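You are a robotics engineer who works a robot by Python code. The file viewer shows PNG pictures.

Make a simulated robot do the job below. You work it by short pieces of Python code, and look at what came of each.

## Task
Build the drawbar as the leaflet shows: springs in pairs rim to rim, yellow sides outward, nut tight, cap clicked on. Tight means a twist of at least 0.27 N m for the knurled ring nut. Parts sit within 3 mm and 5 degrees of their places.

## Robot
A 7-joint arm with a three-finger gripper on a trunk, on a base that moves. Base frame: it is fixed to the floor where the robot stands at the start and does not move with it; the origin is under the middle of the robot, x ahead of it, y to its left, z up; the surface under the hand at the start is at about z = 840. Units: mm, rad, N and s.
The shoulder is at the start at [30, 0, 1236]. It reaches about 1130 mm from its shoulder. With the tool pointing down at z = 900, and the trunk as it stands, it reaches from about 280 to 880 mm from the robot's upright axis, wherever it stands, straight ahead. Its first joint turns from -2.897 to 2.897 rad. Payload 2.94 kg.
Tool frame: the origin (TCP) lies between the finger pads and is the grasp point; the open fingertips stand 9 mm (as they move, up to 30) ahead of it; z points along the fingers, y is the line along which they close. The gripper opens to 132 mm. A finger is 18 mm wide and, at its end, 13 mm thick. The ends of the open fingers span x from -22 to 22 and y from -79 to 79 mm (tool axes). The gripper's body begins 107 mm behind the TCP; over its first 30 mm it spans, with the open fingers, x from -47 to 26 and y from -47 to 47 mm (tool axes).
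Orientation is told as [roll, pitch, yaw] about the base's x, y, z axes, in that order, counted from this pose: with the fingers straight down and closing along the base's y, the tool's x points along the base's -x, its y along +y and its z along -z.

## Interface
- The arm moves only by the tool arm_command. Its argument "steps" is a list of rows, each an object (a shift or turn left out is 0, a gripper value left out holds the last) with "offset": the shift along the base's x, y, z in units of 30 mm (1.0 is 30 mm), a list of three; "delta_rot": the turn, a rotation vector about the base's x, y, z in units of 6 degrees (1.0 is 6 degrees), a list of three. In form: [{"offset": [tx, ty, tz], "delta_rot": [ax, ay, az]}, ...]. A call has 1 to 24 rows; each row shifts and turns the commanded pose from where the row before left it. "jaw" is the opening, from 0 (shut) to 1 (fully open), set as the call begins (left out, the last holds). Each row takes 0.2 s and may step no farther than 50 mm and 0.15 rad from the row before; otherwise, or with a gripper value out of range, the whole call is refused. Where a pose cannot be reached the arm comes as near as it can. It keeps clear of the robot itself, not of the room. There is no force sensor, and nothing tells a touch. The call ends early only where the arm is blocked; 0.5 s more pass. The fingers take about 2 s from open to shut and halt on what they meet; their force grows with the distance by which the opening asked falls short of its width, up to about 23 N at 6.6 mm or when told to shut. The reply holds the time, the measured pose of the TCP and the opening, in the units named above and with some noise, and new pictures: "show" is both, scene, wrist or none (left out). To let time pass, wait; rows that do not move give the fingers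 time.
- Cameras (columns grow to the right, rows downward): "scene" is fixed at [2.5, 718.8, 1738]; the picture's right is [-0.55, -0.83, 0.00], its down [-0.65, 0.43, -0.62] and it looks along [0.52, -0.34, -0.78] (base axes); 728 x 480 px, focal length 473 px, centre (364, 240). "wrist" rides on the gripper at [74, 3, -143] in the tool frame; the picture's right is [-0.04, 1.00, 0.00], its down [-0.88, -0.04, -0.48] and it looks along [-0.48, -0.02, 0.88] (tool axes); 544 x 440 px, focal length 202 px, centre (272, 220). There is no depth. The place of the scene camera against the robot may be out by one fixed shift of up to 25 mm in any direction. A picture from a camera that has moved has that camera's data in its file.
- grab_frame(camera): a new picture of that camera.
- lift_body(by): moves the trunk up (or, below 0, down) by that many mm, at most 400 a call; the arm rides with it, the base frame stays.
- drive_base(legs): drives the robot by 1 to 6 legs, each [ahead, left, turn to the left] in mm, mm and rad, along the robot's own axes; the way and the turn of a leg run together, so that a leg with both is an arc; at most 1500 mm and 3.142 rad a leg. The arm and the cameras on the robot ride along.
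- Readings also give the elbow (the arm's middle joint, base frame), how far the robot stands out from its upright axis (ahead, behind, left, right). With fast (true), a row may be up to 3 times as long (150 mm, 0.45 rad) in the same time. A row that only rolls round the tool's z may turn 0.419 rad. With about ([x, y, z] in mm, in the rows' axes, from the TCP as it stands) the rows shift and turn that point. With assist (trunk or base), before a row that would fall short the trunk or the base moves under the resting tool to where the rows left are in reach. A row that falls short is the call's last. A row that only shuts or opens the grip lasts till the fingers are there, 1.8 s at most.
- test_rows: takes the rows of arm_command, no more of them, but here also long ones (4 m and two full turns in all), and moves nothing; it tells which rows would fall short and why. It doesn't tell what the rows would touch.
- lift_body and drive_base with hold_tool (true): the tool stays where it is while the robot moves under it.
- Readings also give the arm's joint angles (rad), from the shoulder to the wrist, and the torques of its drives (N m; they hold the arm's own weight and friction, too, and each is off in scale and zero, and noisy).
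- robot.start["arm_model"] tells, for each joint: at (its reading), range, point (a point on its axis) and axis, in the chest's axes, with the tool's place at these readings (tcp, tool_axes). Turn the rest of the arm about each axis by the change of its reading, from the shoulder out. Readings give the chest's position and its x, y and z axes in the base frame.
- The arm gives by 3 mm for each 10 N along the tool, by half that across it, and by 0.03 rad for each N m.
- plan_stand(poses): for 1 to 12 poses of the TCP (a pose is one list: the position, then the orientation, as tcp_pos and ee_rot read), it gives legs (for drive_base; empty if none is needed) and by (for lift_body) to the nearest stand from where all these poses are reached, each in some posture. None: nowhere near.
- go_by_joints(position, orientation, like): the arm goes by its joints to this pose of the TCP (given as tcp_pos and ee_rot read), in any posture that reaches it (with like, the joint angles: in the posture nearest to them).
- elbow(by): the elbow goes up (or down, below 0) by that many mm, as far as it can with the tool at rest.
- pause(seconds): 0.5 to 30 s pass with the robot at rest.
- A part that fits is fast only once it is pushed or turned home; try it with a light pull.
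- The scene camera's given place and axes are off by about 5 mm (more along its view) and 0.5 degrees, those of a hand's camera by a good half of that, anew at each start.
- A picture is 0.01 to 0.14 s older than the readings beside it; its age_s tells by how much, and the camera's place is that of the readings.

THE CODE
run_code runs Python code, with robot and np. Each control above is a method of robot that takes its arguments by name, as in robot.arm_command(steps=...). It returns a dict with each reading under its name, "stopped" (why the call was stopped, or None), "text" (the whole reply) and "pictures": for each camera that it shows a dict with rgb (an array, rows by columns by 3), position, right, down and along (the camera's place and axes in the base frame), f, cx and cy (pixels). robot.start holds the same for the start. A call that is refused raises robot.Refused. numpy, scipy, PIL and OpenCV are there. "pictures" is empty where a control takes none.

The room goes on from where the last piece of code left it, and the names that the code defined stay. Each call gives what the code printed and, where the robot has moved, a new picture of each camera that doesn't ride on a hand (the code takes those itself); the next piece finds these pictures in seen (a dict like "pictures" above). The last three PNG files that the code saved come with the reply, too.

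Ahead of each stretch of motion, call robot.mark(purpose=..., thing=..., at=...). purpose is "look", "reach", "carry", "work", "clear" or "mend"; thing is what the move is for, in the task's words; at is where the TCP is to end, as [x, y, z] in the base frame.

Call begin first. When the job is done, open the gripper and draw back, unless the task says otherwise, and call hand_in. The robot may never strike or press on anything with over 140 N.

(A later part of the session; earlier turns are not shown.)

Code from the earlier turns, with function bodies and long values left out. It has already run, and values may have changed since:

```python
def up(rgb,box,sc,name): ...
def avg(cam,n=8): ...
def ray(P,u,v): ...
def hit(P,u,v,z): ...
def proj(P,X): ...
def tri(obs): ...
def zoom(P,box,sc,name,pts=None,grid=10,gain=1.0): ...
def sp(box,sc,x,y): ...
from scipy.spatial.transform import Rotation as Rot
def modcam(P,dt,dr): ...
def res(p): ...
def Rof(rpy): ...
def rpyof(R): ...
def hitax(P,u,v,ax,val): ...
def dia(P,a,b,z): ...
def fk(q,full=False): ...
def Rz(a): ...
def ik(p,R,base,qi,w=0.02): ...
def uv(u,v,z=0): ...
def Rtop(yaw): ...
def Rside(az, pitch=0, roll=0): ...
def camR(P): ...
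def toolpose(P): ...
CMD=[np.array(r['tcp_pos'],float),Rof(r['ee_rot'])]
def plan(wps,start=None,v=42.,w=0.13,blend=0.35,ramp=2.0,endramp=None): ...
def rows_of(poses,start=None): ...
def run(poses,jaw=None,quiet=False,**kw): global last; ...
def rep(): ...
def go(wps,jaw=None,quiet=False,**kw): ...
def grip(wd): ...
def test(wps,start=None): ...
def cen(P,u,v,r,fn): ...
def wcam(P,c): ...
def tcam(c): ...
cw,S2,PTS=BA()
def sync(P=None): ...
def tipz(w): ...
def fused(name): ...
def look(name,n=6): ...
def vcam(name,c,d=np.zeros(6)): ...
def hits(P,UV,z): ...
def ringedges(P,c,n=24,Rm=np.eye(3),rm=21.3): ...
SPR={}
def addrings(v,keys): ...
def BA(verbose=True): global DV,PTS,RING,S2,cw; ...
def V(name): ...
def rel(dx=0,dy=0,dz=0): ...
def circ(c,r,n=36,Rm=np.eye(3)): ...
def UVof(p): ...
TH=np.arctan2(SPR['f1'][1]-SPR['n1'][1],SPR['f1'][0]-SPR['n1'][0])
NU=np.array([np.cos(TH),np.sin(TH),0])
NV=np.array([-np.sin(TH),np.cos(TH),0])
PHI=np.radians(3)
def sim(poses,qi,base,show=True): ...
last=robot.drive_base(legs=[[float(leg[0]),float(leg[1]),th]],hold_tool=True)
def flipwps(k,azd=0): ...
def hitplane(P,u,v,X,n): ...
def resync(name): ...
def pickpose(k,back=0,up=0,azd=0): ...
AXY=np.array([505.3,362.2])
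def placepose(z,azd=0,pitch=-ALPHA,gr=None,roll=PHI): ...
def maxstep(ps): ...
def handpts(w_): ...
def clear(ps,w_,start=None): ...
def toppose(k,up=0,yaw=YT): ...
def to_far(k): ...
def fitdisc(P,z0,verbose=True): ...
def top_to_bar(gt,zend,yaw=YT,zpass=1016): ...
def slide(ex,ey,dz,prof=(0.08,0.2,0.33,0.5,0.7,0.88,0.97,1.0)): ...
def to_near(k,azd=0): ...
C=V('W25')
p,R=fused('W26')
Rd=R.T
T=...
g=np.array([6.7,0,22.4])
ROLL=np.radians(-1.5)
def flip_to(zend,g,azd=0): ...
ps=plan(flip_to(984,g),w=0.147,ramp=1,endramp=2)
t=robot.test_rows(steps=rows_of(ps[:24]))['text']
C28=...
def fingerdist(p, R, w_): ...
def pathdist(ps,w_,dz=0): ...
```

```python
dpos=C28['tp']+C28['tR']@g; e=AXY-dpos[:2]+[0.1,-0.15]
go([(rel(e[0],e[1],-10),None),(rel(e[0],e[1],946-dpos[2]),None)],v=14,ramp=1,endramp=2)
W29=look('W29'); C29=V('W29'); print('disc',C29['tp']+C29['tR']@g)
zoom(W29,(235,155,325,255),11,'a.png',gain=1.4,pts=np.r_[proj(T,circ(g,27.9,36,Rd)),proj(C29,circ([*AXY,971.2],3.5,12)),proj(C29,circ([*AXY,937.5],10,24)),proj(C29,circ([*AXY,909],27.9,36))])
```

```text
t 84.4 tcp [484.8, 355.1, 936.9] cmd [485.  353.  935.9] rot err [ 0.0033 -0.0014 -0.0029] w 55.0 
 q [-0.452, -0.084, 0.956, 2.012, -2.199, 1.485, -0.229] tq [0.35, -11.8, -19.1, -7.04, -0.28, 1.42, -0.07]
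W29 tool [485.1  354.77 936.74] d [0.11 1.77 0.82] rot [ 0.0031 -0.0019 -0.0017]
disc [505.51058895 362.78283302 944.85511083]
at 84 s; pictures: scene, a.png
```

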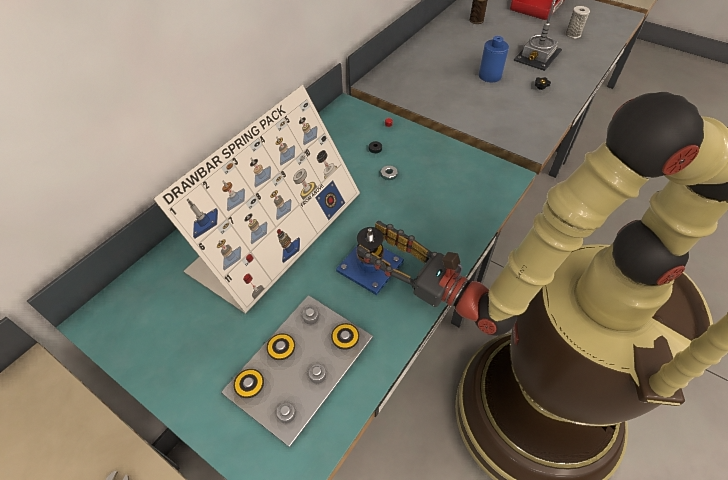

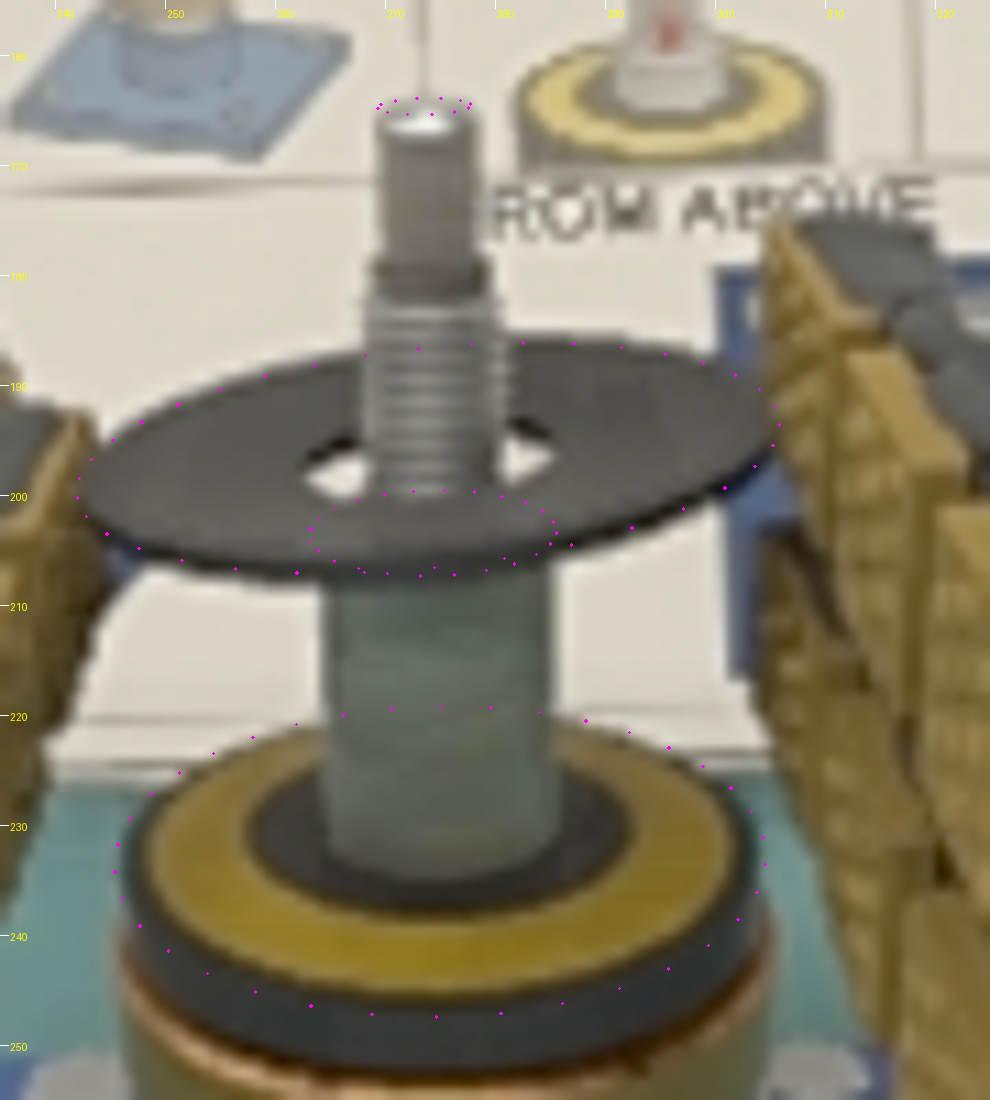

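```python
e=-0.5*NV-0.2*NU
go([(rel(e[0],e[1],-3),None),(rel(e[0],e[1],-12.5),None)],v=4,ramp=0.5,endramp=1)
W30=look('W30'); C30=V('W30'); print('disc',C30['tp']+C30['tR']@g)
zoom(W30,(235,140,325,255),10,'a.png',gain=1.4,pts=np.r_[proj(T,circ(g,27.9,36,Rd)),proj(C30,circ([*AXY,971.2],3.5,12)),proj(C30,circ([*AXY,937.5],10,24))])
```

```text
t 85.4 tcp [484.8, 354.5, 925.0] cmd [485.  352.5 923.4] rot err [ 0.0023 -0.0024  0.0021] w 55.0 
 q [-0.449, -0.061, 0.976, 1.998, -2.206, 1.501, -0.206] tq [0.77, -12.42, -17.11, -4.75, 0.47, 1.5, -0.07]
W30 tool [484.71 353.83 924.57] d [-0.27  1.36  1.15] rot [ 0.0014 -0.0031  0.0014]
disc [505.0897922  361.91317358 932.69859008]
at 85 s; pictures: scene, a.png
```

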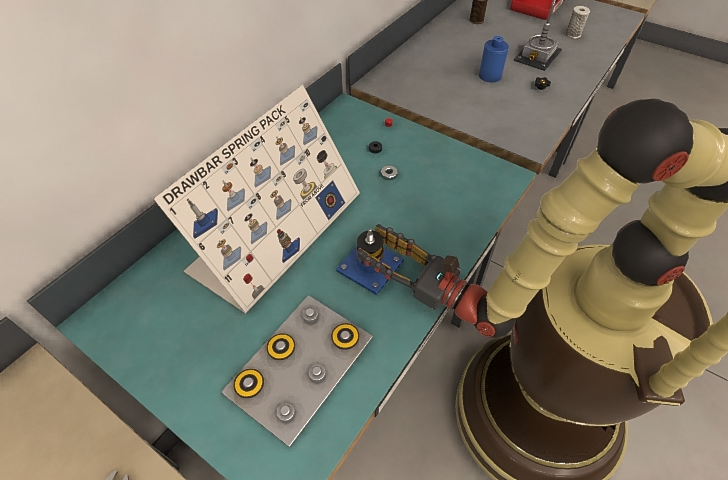

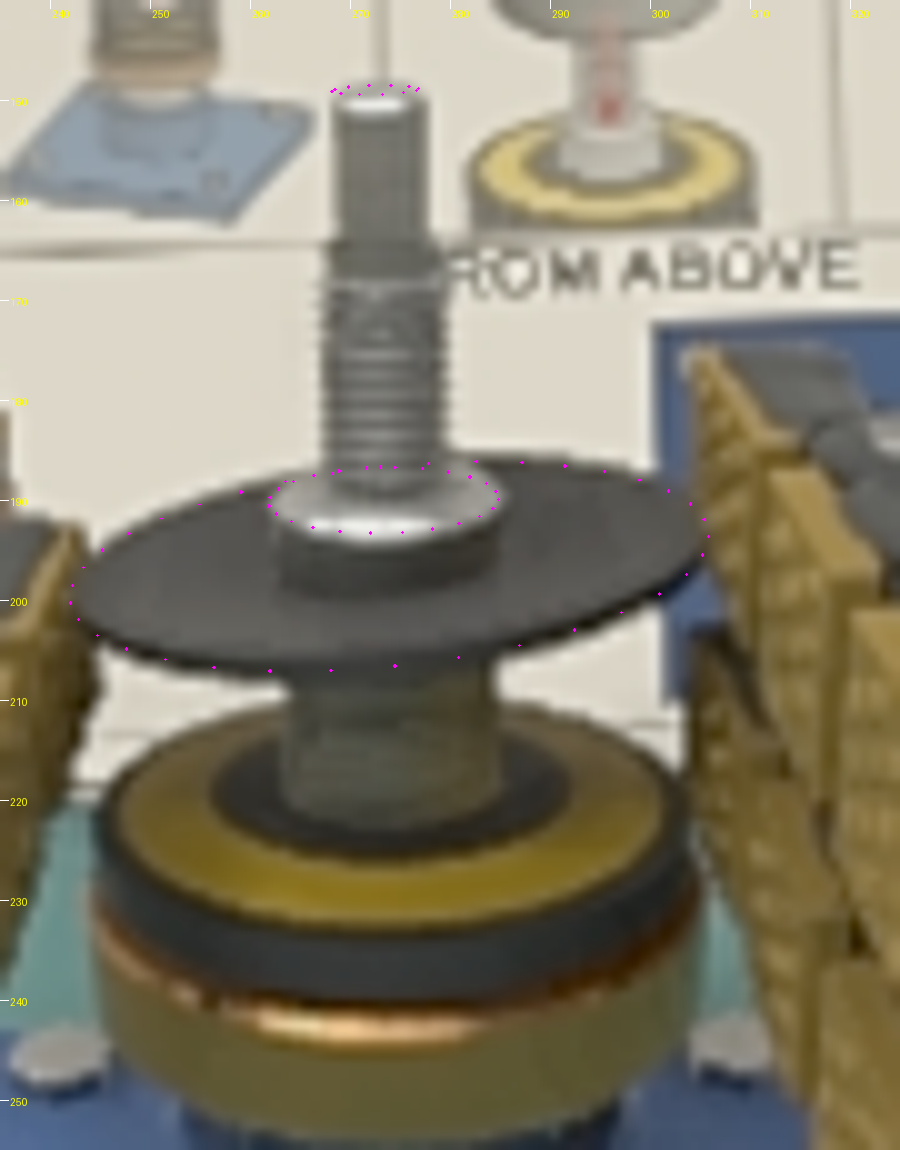

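```python
robot.mark(purpose='clear',thing='spring',at=[float(x) for x in rel(0,0,90)-25*NU])
grip(72); STACK=917
W31=look('W31'); C31=V('W31')
zoom(W31,(225,140,335,265),9,'a.png',gain=1.6,pts=np.r_[proj(C31,circ([*AXY,971.2],3.5,12)),proj(C31,circ([*AXY,916],27.9,36))])
def to_far(k):
    a=(rel(0,0,88)-32*NU,None); b=toppose(k,40)
    m=toppose(k,100)[0]-25*NU-20*NV
    Rm=Rot.from_rotvec(Rot.from_matrix(b[1]@CMD[1].T).as_rotvec()*0.85).as_matrix()@CMD[1]
    return [a,(m,Rm),b]
ps=plan(to_far('f2'),w=0.145,ramp=1.5); print(len(ps),maxstep(ps)); clear(ps[1:],72,start=list(ps[0])); print(pathdist(ps[:12],72))
print(robot.test_rows(steps=rows_of(ps[:24]))['text'])
```

```text
t 86.4 tcp [485.4, 353.2, 924.3] cmd [485.  352.5 923.4] rot err [ 0.0008 -0.0004 -0.001 ] w 71.5 
 q [-0.449, -0.063, 0.974, 2.0, -2.204, 1.499, -0.208] tq [-0.08, -12.24, -18.22, -5.72, -0.18, 1.39, -0.1]
W31 tool [485.11 353.15 924.42] d [0.13 0.68 1.  ] rot [ 0.0009 -0.0005 -0.0001]
23 (np.float64(36.917797646963976), np.float64(0.14609543480105544))
{'table': (52.4, 0), 'bar': (17.8, 0), 'pegs': (31.0, 21), 'leaf': (104.4, 21)}
[28.2 29.5 36.3 27.1 25.3 26.3 32.2 41.4 51.2 62.8 78.3]
every row is in reach
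at 86 s; pictures: scene, a.png
```

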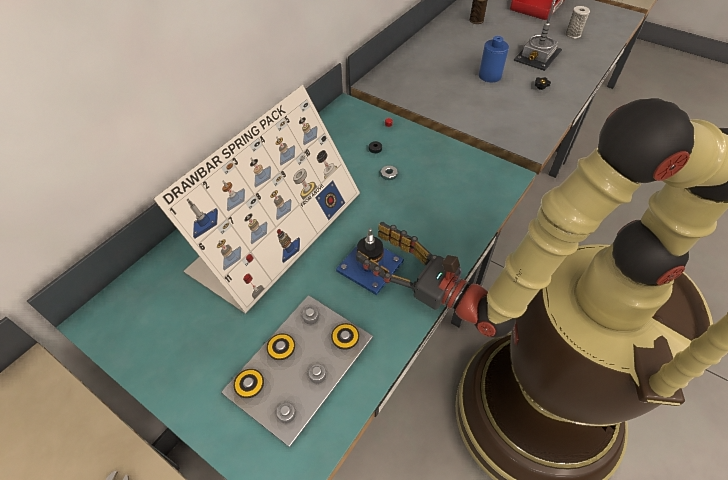

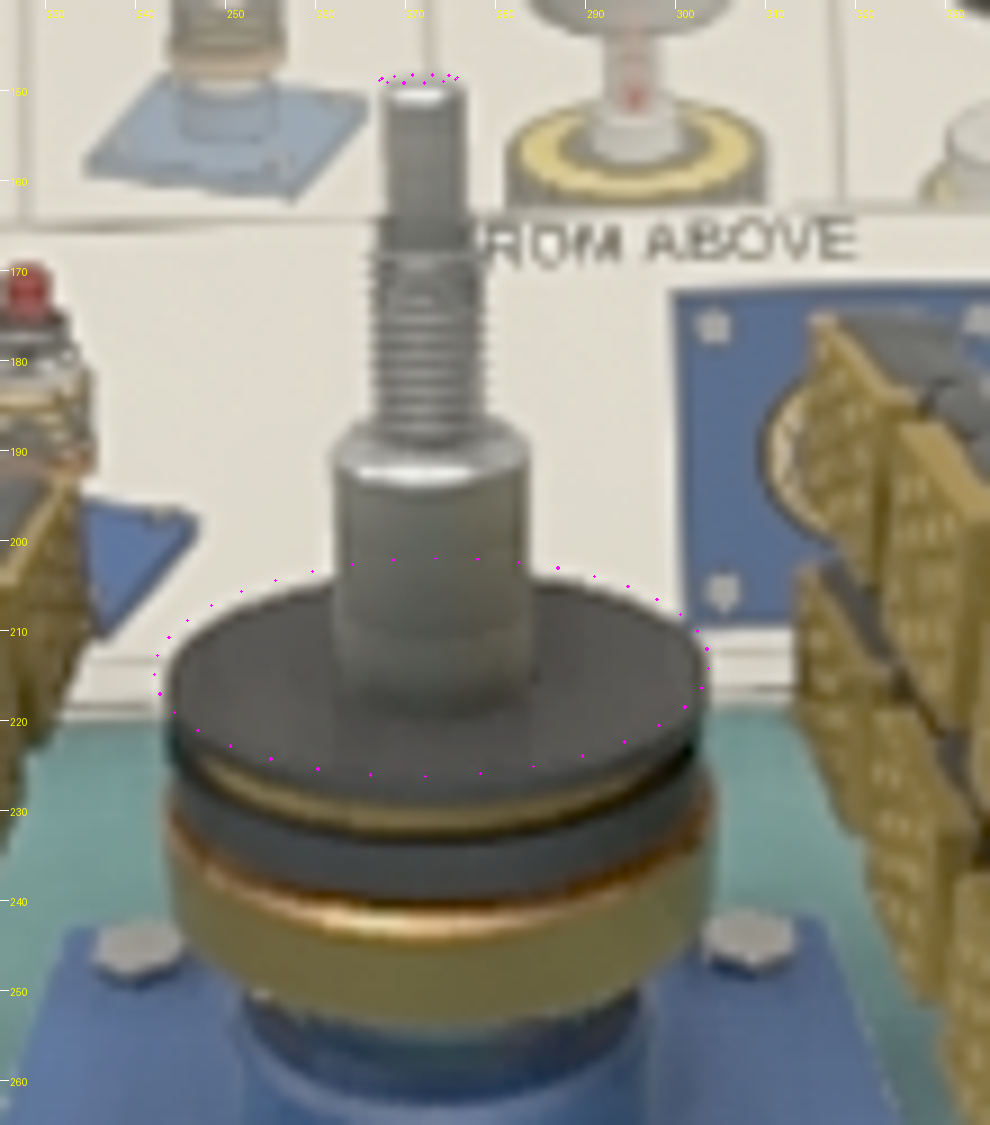

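```python
robot.mark(purpose='reach',thing='spring',at=[float(x) for x in toppose('f2')[0]])
run(ps); W32=look('W32'); C32=V('W32')
o,i=ringedges(C32,SPR['f2'],n=36)
def circfit(Q):
    A_=np.c_[2*Q[:,:2],np.ones(len(Q))]; s=np.linalg.lstsq(A_,(Q[:,:2]**2).sum(1),rcond=None)[0]; return s[:2],np.sqrt(s[2]+s[:2]@s[:2])
c,rr=circfit(hits(C32,o,RING[0])[0]); print(c,rr,SPR['f2'],len(o))
zoom(W32,(150,60,450,300),3.5,'a.png',grid=50,pts=proj(C32,circ(SPR['f2'],27.9,24)))
if np.linalg.norm(c-SPR['f2'][:2])<1.5:
    SPR['f2'][:2]=(SPR['f2'][:2]+c)/2
    CMD[0]=CMD[0]+0.7*(C32['tp']-CMD[0]); CMD[1]=Rot.from_rotvec(0.6*Rot.from_matrix(C32['tR']@CMD[1].T).as_rotvec()).as_matrix()@CMD[1]
    go([toppose('f2',12),toppose('f2',0)],v=16,ramp=1,endramp=2)
    grip(46)
    W33=look('W33'); C33=V('W33'); gz=C33['tp'][2]-RING[0]; fd=fitdisc(W33,gz)
    zoom(W33,(225,150,325,250),8,'b.png',gain=1.3,pts=proj(T,circ(fd[:3],25.2,24)))
```

```text
t 91.5 tcp [433.3, 623.9, 929.3] cmd [432.3 623.5 928.2] rot err [-0.0003  0.0064 -0.007 ] w 71.5 
 q [-0.318, 0.536, 0.415, 0.866, 0.007, 1.319, 0.229] tq [0.4, -28.07, -25.68, -15.36, 0.32, -0.4, 0.03]
W32 tool [434.04 624.29 929.78] d [1.71 0.83 1.58] rot [-0.0001  0.0049 -0.0059]
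[433.01217311 623.31989546] 25.257675347316606 [432.32913613 623.46373523 864.91389061] 36
t 93.1 tcp [431.3, 625.2, 887.9] cmd [432.7 623.4 888.2] rot err [-0.0034  0.0073  0.006 ] w 71.5 
 q [-0.321, 0.546, 0.452, 0.892, 0.005, 1.248, 0.22] tq [0.65, -27.89, -25.79, -15.03, 0.21, -0.31, 0.06]
t 94.1 tcp [431.8, 625.3, 888.1] cmd [432.7 623.4 888.2] rot err [-0.0034  0.0073  0.006 ] w 55.2 
 q [-0.321, 0.548, 0.45, 0.89, 0.005, 1.25, 0.22] tq [0.17, -27.42, -25.94, -14.91, 0.28, -0.24, -0.02]
W33 tool [431.81 624.95 888.27] d [-0.86  1.56  0.07] rot [-0.0024  0.0056  0.0056]
disc in tool [ 1.24  0.41 23.36] tilt deg [ 1.  -1.5] radii [25.04 16.47] 45
at 94 s; pictures: scene, a.png, b.png
```

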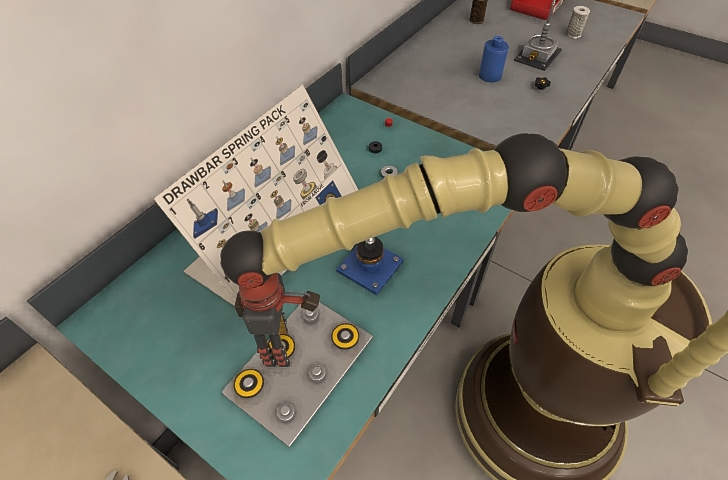

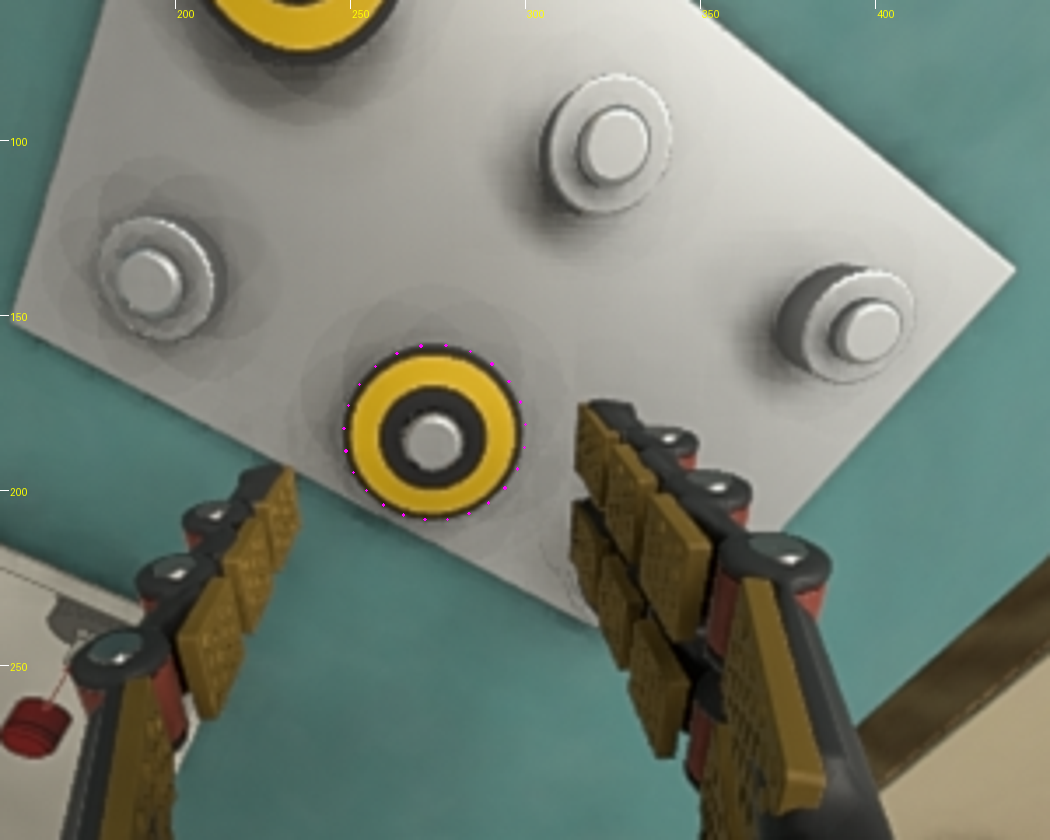

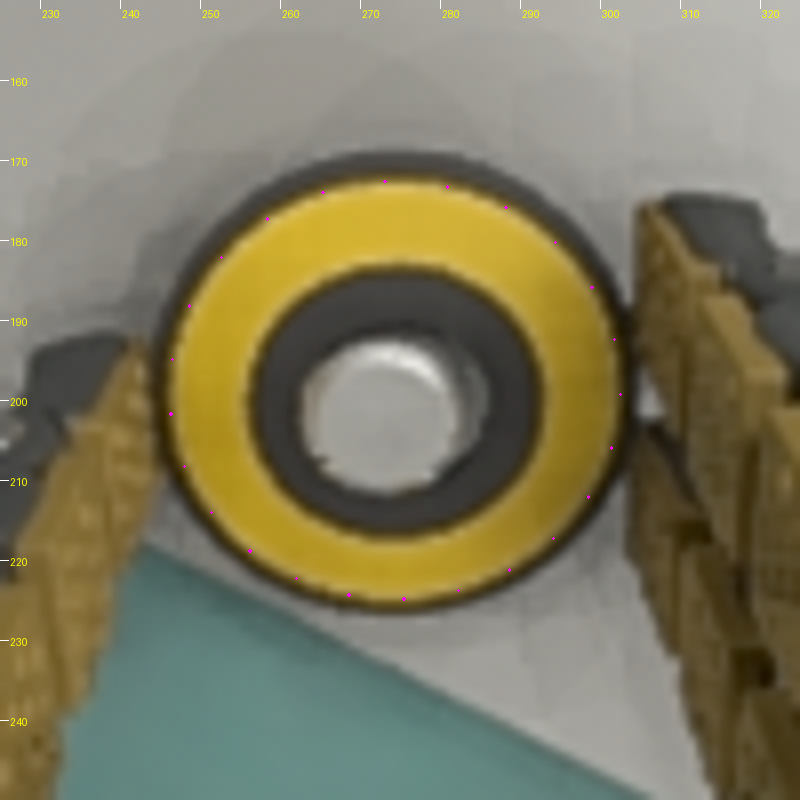

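```python
gz=23.9; fd=fitdisc(W33,gz)
robot.mark(purpose='carry',thing='spring',at=[505,362,945])
CMD[1]=Rot.from_rotvec([-0.002,0.004,0]).as_matrix()@CMD[1]
wp=top_to_bar(fd[:3],971); wp[0]=(rel(0,0,26),None)
ps=plan(wp,v=28,ramp=3,endramp=4,blend=0.3); print(len(ps),maxstep(ps),pathdist(ps[-8:],55))
run(ps)
W34=look('W34'); C34=V('W34'); fd=fitdisc(W34,gz)
zoom(W34,(225,150,325,250),10,'a.png',gain=1.3,pts=np.r_[proj(T,circ(fd[:3],25.2,24)),proj(C34,circ([*AXY,971],3.5,12))])
print('disc',C34['tp']+C34['tR']@fd[:3])
```

```text
disc in tool [ 1.01  0.41 23.9 ] tilt deg [ 1.1 -1.4] radii [25.11 16.53] 45
18 (np.float64(26.961677781601875), np.float64(0.0009626111051190599)) [29.9 19.8 19.4 23.5 21.2 21.2 21.2]
t 98.4 tcp [506.2, 362.5, 971.0] cmd [506.2 362.8 971. ] rot err [-0.0034 -0.0013  0.004 ] w 55.2 
 q [-0.012, -0.033, 0.604, 1.396, -0.003, 1.171, -0.086] tq [0.05, -16.69, -24.57, -15.29, 0.25, -0.3, 0.02]
W34 tool [505.48 362.78 971.62] d [-0.74 -0.    0.62] rot [-0.0029 -0.0017  0.0046]
disc in tool [ 0.95  0.47 23.9 ] tilt deg [ 0.6 -0.9] radii [25.22 16.63] 35
disc [504.58635444 362.20390901 947.72452263]
at 98 s; pictures: scene, a.png
```

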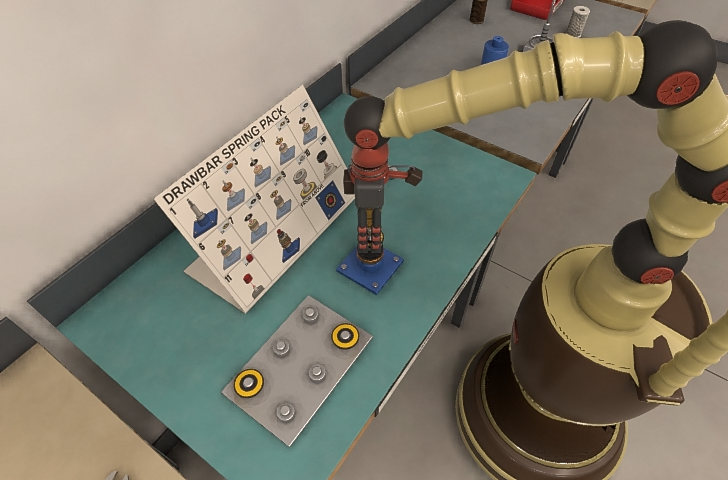

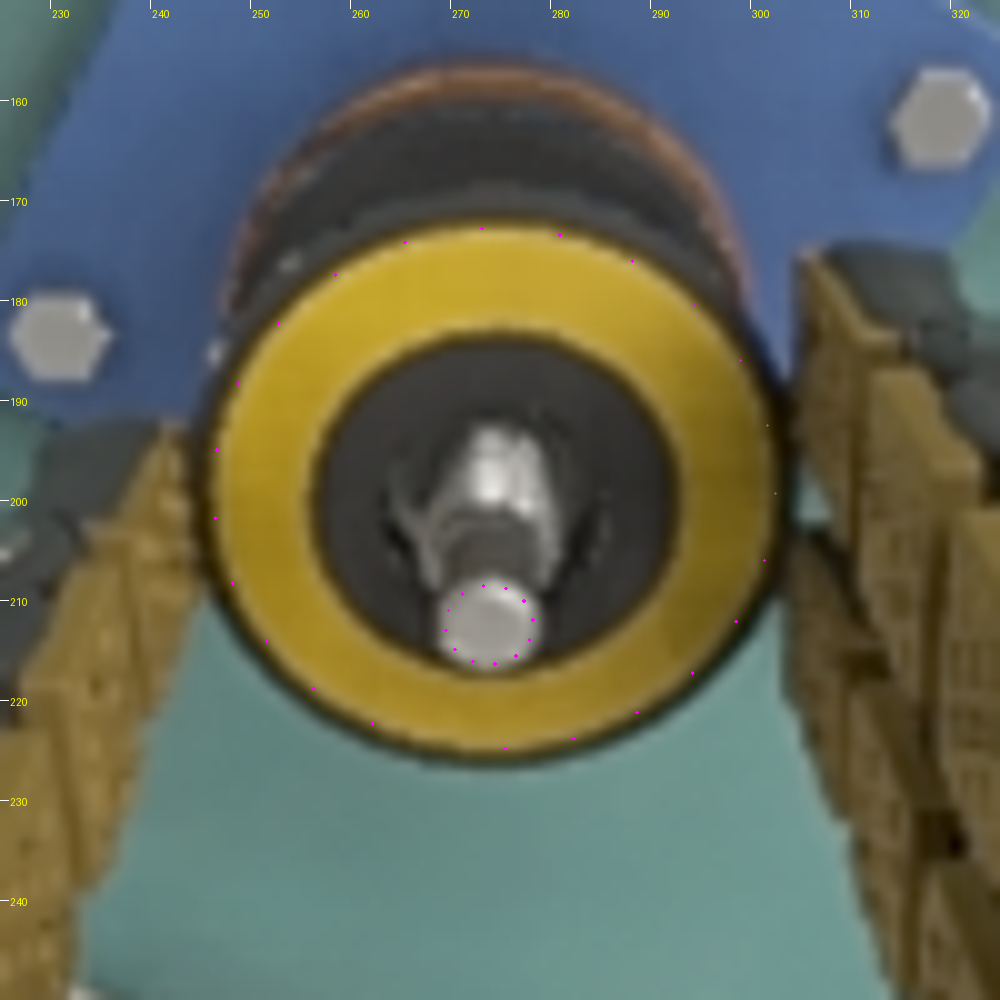

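```python
slide(0.6,0.0,945-C34['tp'][2],prof=(0.08,0.22,0.4,0.62,0.83,0.96,1.0))
W35=look('W35'); C35=V('W35'); fd2=fitdisc(W35,gz)
zoom(W35,(225,150,325,260),8,'a.png',gain=1.3,pts=np.r_[proj(T,circ(fd[:3],25.2,24)),proj(C35,circ([*AXY,971],3.5,12))])
if np.linalg.norm(fd2[:2]-fd[:2])<0.8 and abs(C35['tp'][2]-945)<1.5:
    robot.mark(purpose='clear',thing='spring',at=[505,362,1020])
    grip(72); STACK=921
    W36=look('W36'); zoom(W36,(225,150,325,260),8,'b.png',gain=1.3)
    ps=plan([(rel(0,0,76),None),pickpose('n1',25,70)],w=0.13,ramp=1.5); print(len(ps),maxstep(ps),pathdist(ps[:10],72)); clear(ps[1:],72,start=list(ps[0]))
    print(robot.test_rows(steps=rows_of(ps+[pickpose('n1')]))['text'])
```

```text
t 100.0 tcp [505.0, 364.5, 946.2] cmd [506.8 362.8 944.4] rot err [-0.0034 -0.0013  0.004 ] w 55.2 
 q [-0.012, -0.023, 0.63, 1.412, -0.003, 1.119, -0.086] tq [0.55, -16.55, -22.59, -15.31, 0.24, -0.37, 0.04]
W35 tool [505.27 364.44 946.04] d [-1.55  1.66  1.66] rot [-0.004  -0.0021  0.0059]
disc in tool [ 0.69  0.62 23.9 ] tilt deg [-1.1 -2.4] radii [25.48 16.86] 21
t 101.0 tcp [507.0, 363.5, 946.3] cmd [506.8 362.8 944.4] rot err [-0.0039 -0.0021  0.004 ] w 71.9 
 q [-0.012, -0.021, 0.632, 1.412, -0.003, 1.119, -0.086] tq [0.49, -17.08, -22.59, -14.48, 0.24, -0.3, 0.07]
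W36 tool [507.52 363.33 945.97] d [0.69 0.55 1.6 ] rot [-0.0045 -0.0026  0.0052]
16 (np.float64(32.66809116809122), np.float64(0.1302350956101003)) [29.2 29.7 18.5  6.1  2.9  3.3 17.1 32.3 47.9]
{'table': (59.2, 14), 'bar': (2.6, 4), 'pegs': (50.3, 13), 'leaf': (150.9, 0)}
every row is in reach
at 101 s; pictures: scene, a.png, b.png
```

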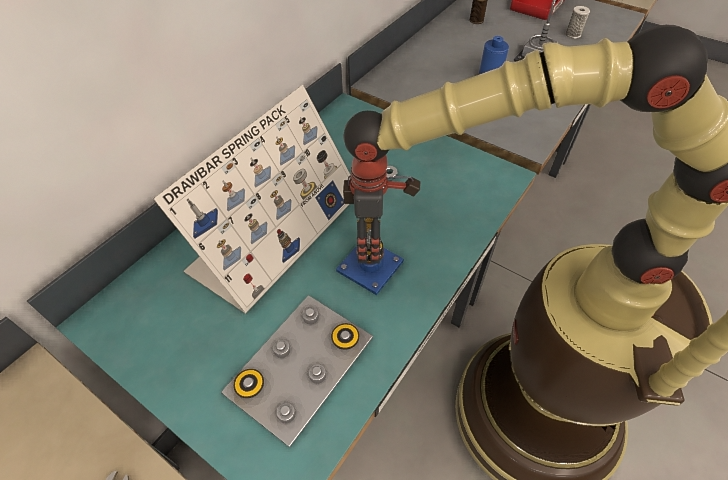

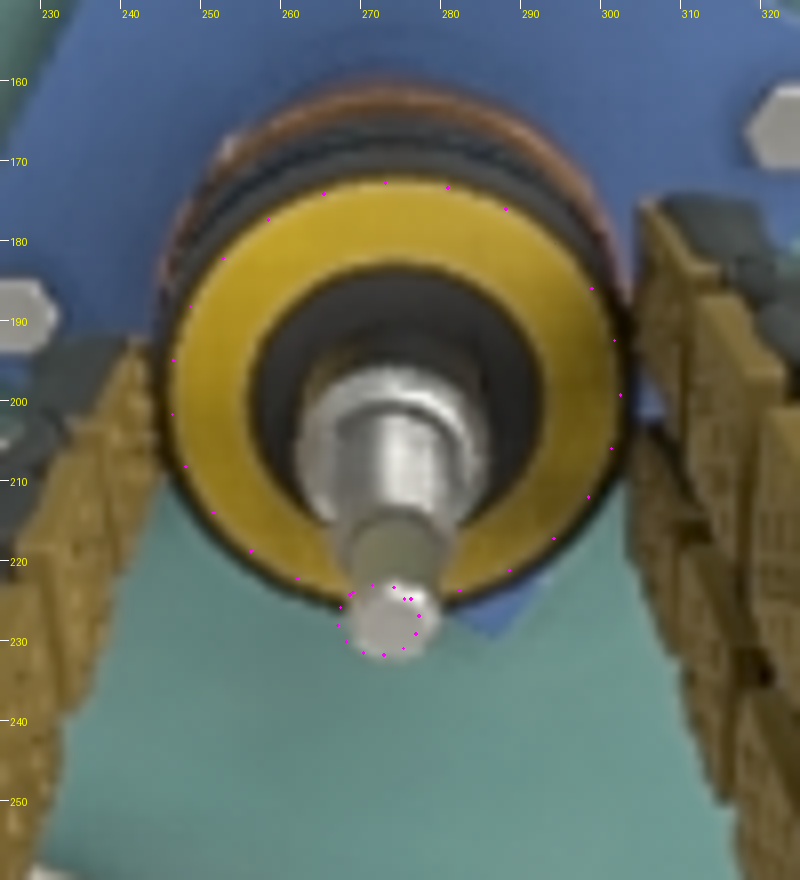

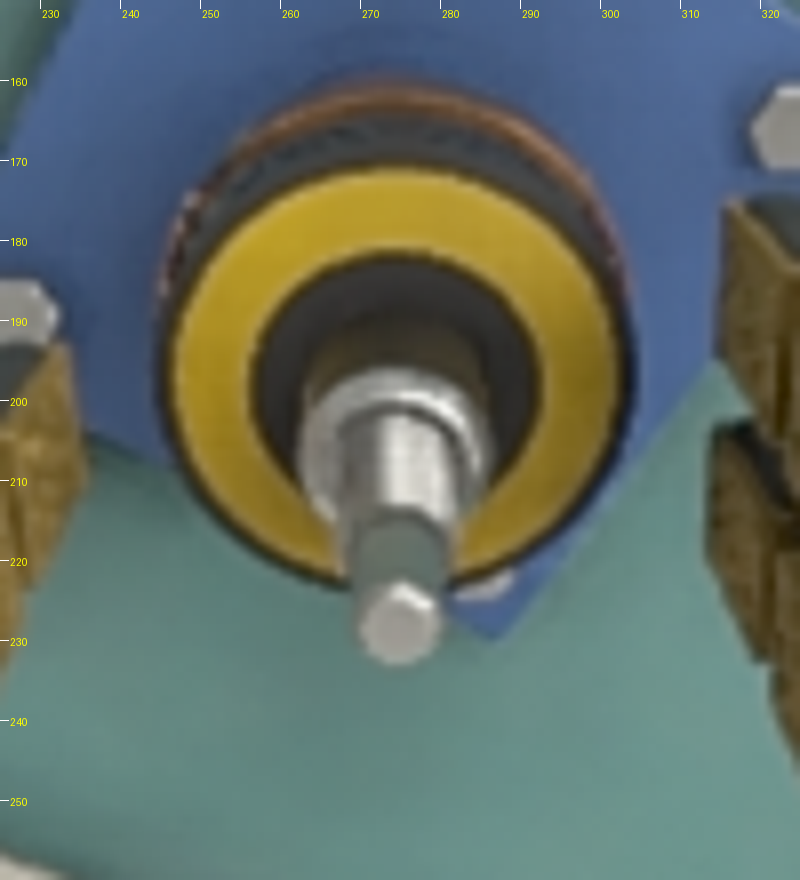

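```python
ps=plan([(rel(0,0,100),None),pickpose('n1',25,70)],w=0.13,ramp=1.5); pd_=pathdist(ps[:10],72); print(len(ps),maxstep(ps),pd_)
t=robot.test_rows(steps=rows_of(ps+[pickpose('n1')]))['text']; print(t)
if t.startswith('every') and pd_.min()>12:
    robot.mark(purpose='reach',thing='spring',at=[float(x) for x in pickpose('n1')[0]])
    run(ps); W37=look('W37'); C37=V('W37')
    zoom(W37,(220,50,330,130),12,'a.png',gain=1.5,grid=5,pts=proj(C37,circ(np.r_[SPR['n1'][:2],863.7],27.9,24)))
    zoom(W37,(30,90,230,250),6,'b.png',gain=1.5)
```

```text
17 (np.float64(38.53388035396594), np.float64(0.1265829771670624)) [29.2 29.5 43.3 32.3 23.3 18.6 18.6 24.6 37.7]
every row is in reach
t 104.9 tcp [335.8, 490.7, 942.8] cmd [337.3 490.1 941.5] rot err [ 0.0014 -0.0033 -0.0019] w 71.9 
 q [-0.857, -0.339, 1.492, 1.26, -1.703, 1.377, 2.477] tq [0.44, -12.9, -24.41, -12.31, -1.1, 0.91, 0.11]
W37 tool [334.91 491.05 942.67] d [-2.38  0.99  1.15] rot [ 0.0016 -0.0037 -0.001 ]
at 105 s; pictures: scene, a.png, b.png
```

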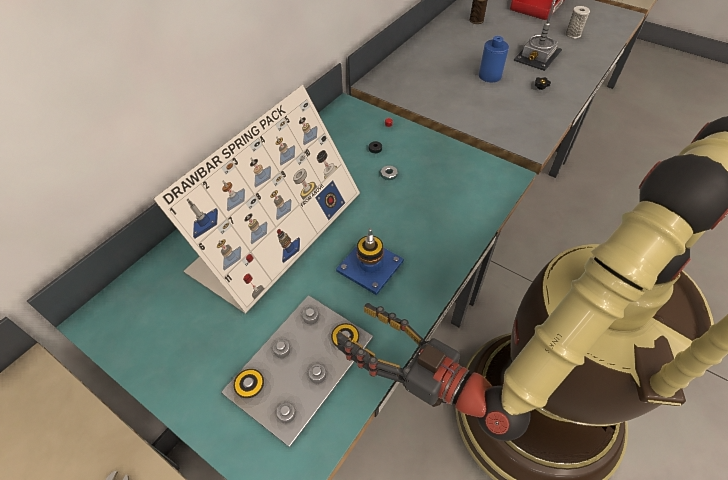

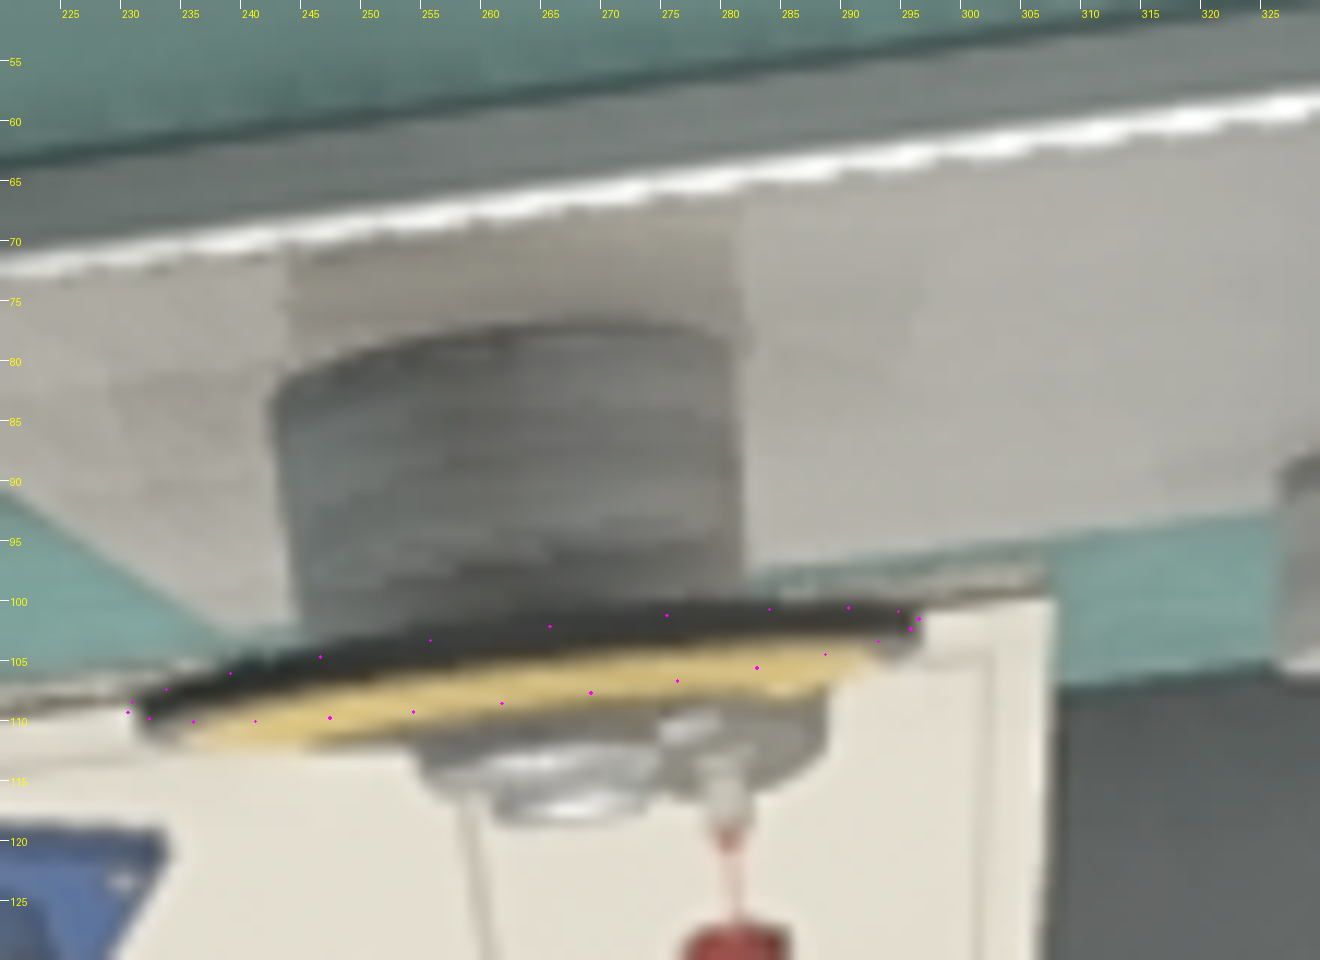

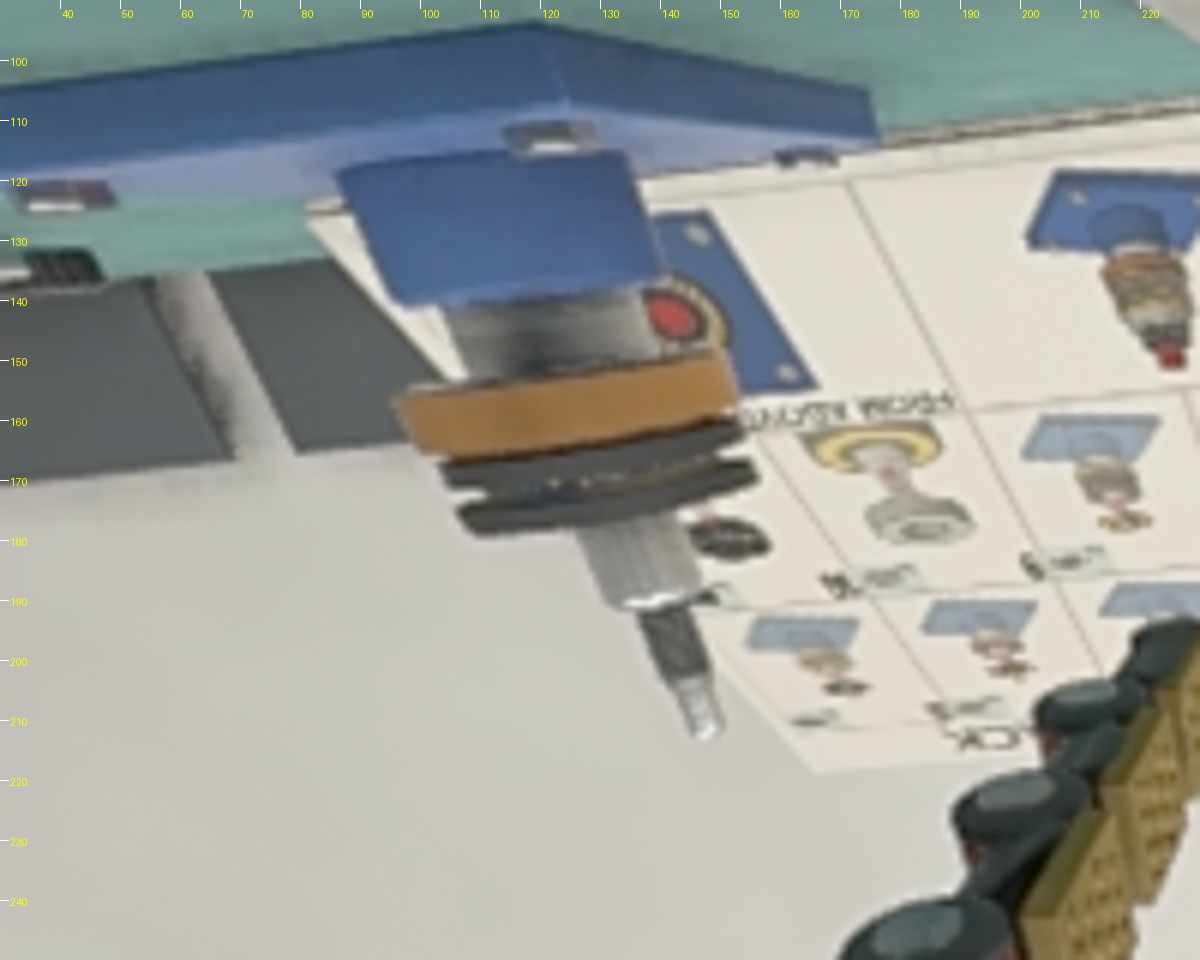

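```python
C=V('W37'); CMD[0]=CMD[0]+np.array([0.6,0.6,0.9])*(C['tp']-CMD[0])
go([pickpose('n1',12,14),pickpose('n1',0,0)],v=18,endramp=3)
W38=look('W38'); p,R=fused('W38'); g=R.T@(np.r_[SPR['n1'][:2],863.8]-p); Rd=R.T; print('disc in tool',g)
if 5.2<g[0]<7.6 and abs(g[1])<1.6:
    grip(48)
    if last['gripper_width']>53:
        robot.mark(purpose='carry',thing='spring',at=[float(x) for x in placepose(935)[0]])
        go([(rel(0,0,14),None),(rel(0,0,80),None)],v=20,ramp=3)
        W39=look('W39'); T=tcam(cw); g[1]=0
        zoom(W39,(215,150,335,250),10,'a.png',gain=1.6,pts=proj(T,circ(g,27.9,36,Rd)))
```

```text
t 106.8 tcp [361.1, 499.1, 869.6] cmd [360.6 499.1 871.5] rot err [-0.0005 -0.0016 -0.0008] w 71.9 
 q [-0.801, -0.185, 1.555, 1.157, -1.77, 1.361, 2.594] tq [0.54, -15.19, -23.4, -9.94, -0.95, 1.0, 0.05]
W38 tool [360.43 499.44 869.43] d [-0.19  0.38 -2.09] rot [-0.0013 -0.0025 -0.0002]
disc in tool [ 4.33593467 -0.29757046 21.89888646]
at 107 s; pictures: scene
```

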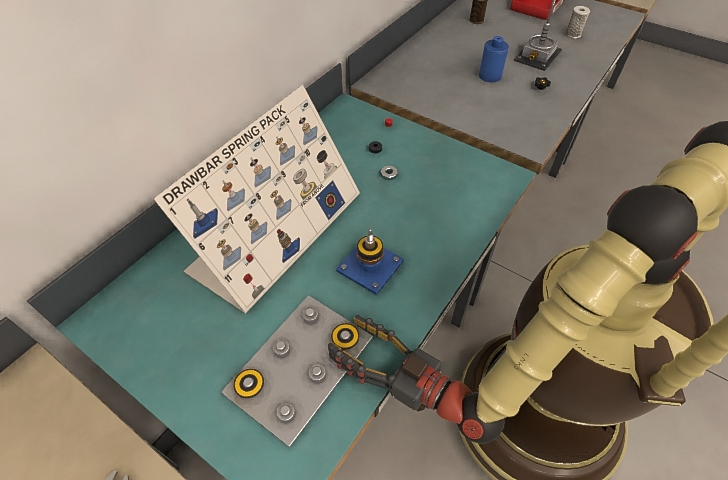

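```python
run([(rel(0,0,1.8),CMD[1].copy())])
W38b=look('W38b'); p,R=fused('W38b'); g=R.T@(np.r_[SPR['n1'][:2],863.8]-p); Rd=R.T; print('disc in tool',g)
if 5.2<g[0]<7.7 and abs(g[1])<1.6:
    grip(48)
    if last['gripper_width']>53:
        robot.mark(purpose='carry',thing='spring',at=[float(x) for x in placepose(935)[0]])
        go([(rel(0,0,14),None),(rel(0,0,80),None)],v=20,ramp=3)
        W39=look('W39'); T=tcam(cw); g[1]=0
        zoom(W39,(215,150,335,250),10,'a.png',gain=1.6,pts=proj(T,circ(g,27.9,36,Rd)))
```

```text
t 107.2 tcp [360.4, 499.4, 871.4] cmd [360.6 499.1 873.3] rot err [-0.0003 -0.0006  0.0002] w 71.9 
 q [-0.801, -0.19, 1.553, 1.159, -1.77, 1.36, 2.592] tq [0.13, -15.35, -23.95, -10.27, -0.92, 1.04, 0.09]
W38b tool [360.34 499.25 871.15] d [-0.28  0.19 -2.17] rot [-0.0005 -0.0015 -0.0005]
disc in tool [ 6.03003385 -0.23663338 22.15340359]
t 108.7 tcp [360.7, 499.5, 871.8] cmd [360.6 499.1 873.3] rot err [-0.0031 -0.0007 -0.0007] w 54.9 
 q [-0.799, -0.19, 1.553, 1.161, -1.77, 1.36, 2.588] tq [0.56, -15.25, -23.46, -10.35, -0.92, 1.16, 0.08]
t 110.4 tcp [359.3, 499.0, 952.8] cmd [360.6 499.1 953.3] rot err [-0.0037 -0.0016  0.0003] w 54.9 
 q [-0.801, -0.337, 1.473, 1.255, -1.738, 1.335, 2.456] tq [-0.21, -12.97, -24.51, -12.68, -1.2, 0.98, 0.03]
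W39 tool [359.95 499.11 951.89] d [-0.67  0.05 -1.43] rot [-0.0039 -0.0011 -0.0004]
at 110 s; pictures: scene, a.png
```

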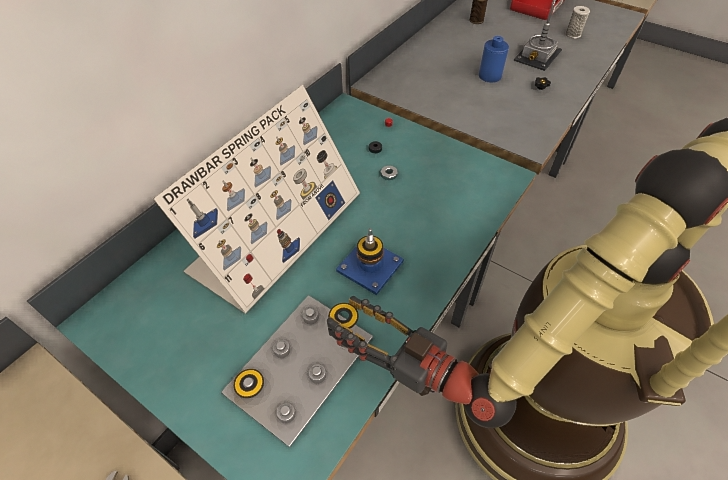

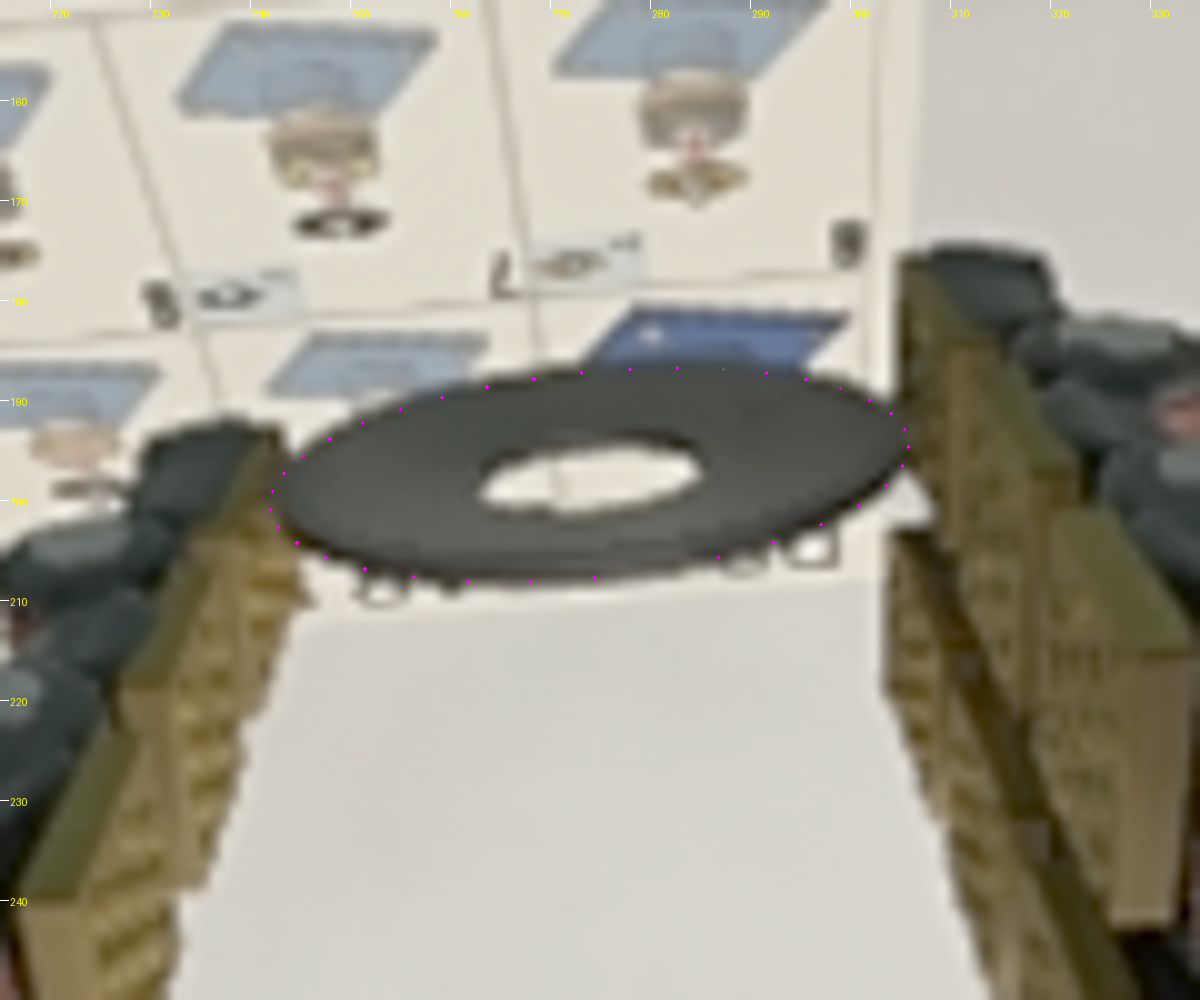

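```python
g=np.array([6.2,0,22.1]); ROLL=np.radians(-1.7)
def flip_to(zend,g,azd=0):
    p1=CMD[0].copy(); p2,Rb=placepose(1032,azd,gr=g,roll=ROLL+0.22)
    pm=(p1+p2)/2; pm[2]=1012; pm-=15*NU
    return [(pm,Rside(TH,0,PHI-np.pi/2)),(p2,Rb),placepose(985,azd,gr=g,roll=ROLL)]
ps=plan(flip_to(985,g),w=0.147,ramp=1,endramp=2); pd_=pathdist(ps[10:],55,-1.5); print(len(ps),maxstep(ps),pd_); clear(ps,55)
t=robot.test_rows(steps=rows_of(ps[:24]))['text']; print(t)
if t.startswith('every') and len(ps)<=24 and maxstep(ps)[1]<0.15 and pd_.min()>10:
    run(ps); W40=look('W40'); C40=V('W40'); print('disc',C40['tp']+C40['tR']@g)
    zoom(W40,(235,175,335,305),9,'a.png',gain=1.3,pts=np.r_[proj(T,circ(g,27.9,36,Rd)),proj(C40,circ([*AXY,937.5],10,24)),proj(C40,circ([*AXY,918.3],27.9,36)),proj(C40,PTS['bolt3'])[None],proj(C40,PTS['bolt4'])[None]])
```

```text
24 (np.float64(19.61645257531066), np.float64(0.14556989926179656)) [67.6 54.  41.3 32.2 27.9 22.  13.2  7.5  8.1 17.5 22.5 21.9 21.8]
{'table': (38.6, 0), 'bar': (9.2, 18), 'pegs': (59.1, 3), 'leaf': (179.6, 23)}
every row is in reach
at 110 s; pictures: scene
```

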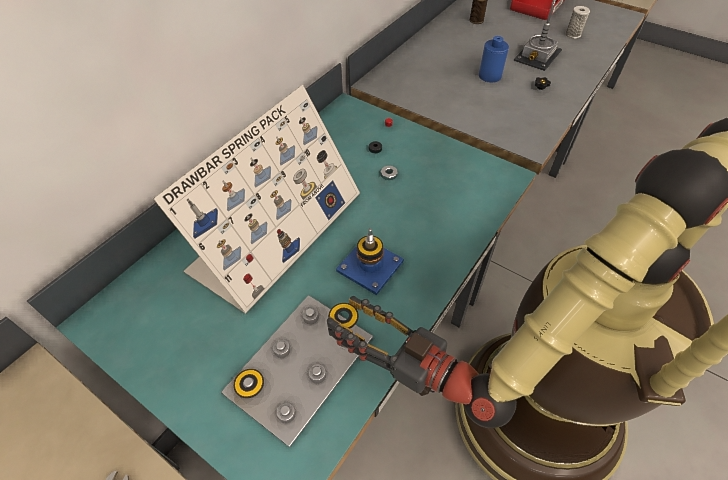

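```python
wp=flip_to(985,g); wp[0][0][2]=1032
ps=plan(wp,w=0.147,ramp=1,endramp=2); pd_=pathdist(ps[10:],55,-1.5); print(len(ps),maxstep(ps),pd_); clear(ps,55)
t=robot.test_rows(steps=rows_of(ps[:24]))['text']; print(t)
if t.startswith('every') and len(ps)<=24 and maxstep(ps)[1]<0.15 and pd_.min()>10:
    run(ps); W40=look('W40'); C40=V('W40'); print('disc',C40['tp']+C40['tR']@g)
    zoom(W40,(235,175,335,305),9,'a.png',gain=1.3,pts=np.r_[proj(T,circ(g,27.9,36,Rd)),proj(C40,circ([*AXY,937.5],10,24)),proj(C40,circ([*AXY,918.3],27.9,36)),proj(C40,PTS['bolt3'])[None],proj(C40,PTS['bolt4'])[None]])
```

```text
24 (np.float64(19.62514575865403), np.float64(0.14556989926179656)) [71.3 58.2 47.5 40.5 35.6 27.8 17.2 12.5 12.8 20.1 22.6 21.9 21.8]
{'table': (38.8, 0), 'bar': (15.0, 18), 'pegs': (60.7, 0), 'leaf': (179.6, 23)}
every row is in reach
t 115.7 tcp [486.5, 355.0, 976.8] cmd [485.1 354.2 977.5] rot err [-0.0051  0.0017  0.0019] w 54.9 
 q [-0.449, -0.225, 0.974, 2.014, -2.192, 1.407, -0.339] tq [0.34, -12.23, -17.13, -8.58, -0.4, 1.28, -0.11]
W40 tool [486.35 354.9  977.16] d [ 1.21  0.68 -0.3 ] rot [-0.0056  0.0007  0.0014]
disc [506.50019944 362.95331437 984.64024878]
at 116 s; pictures: scene, a.png
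```

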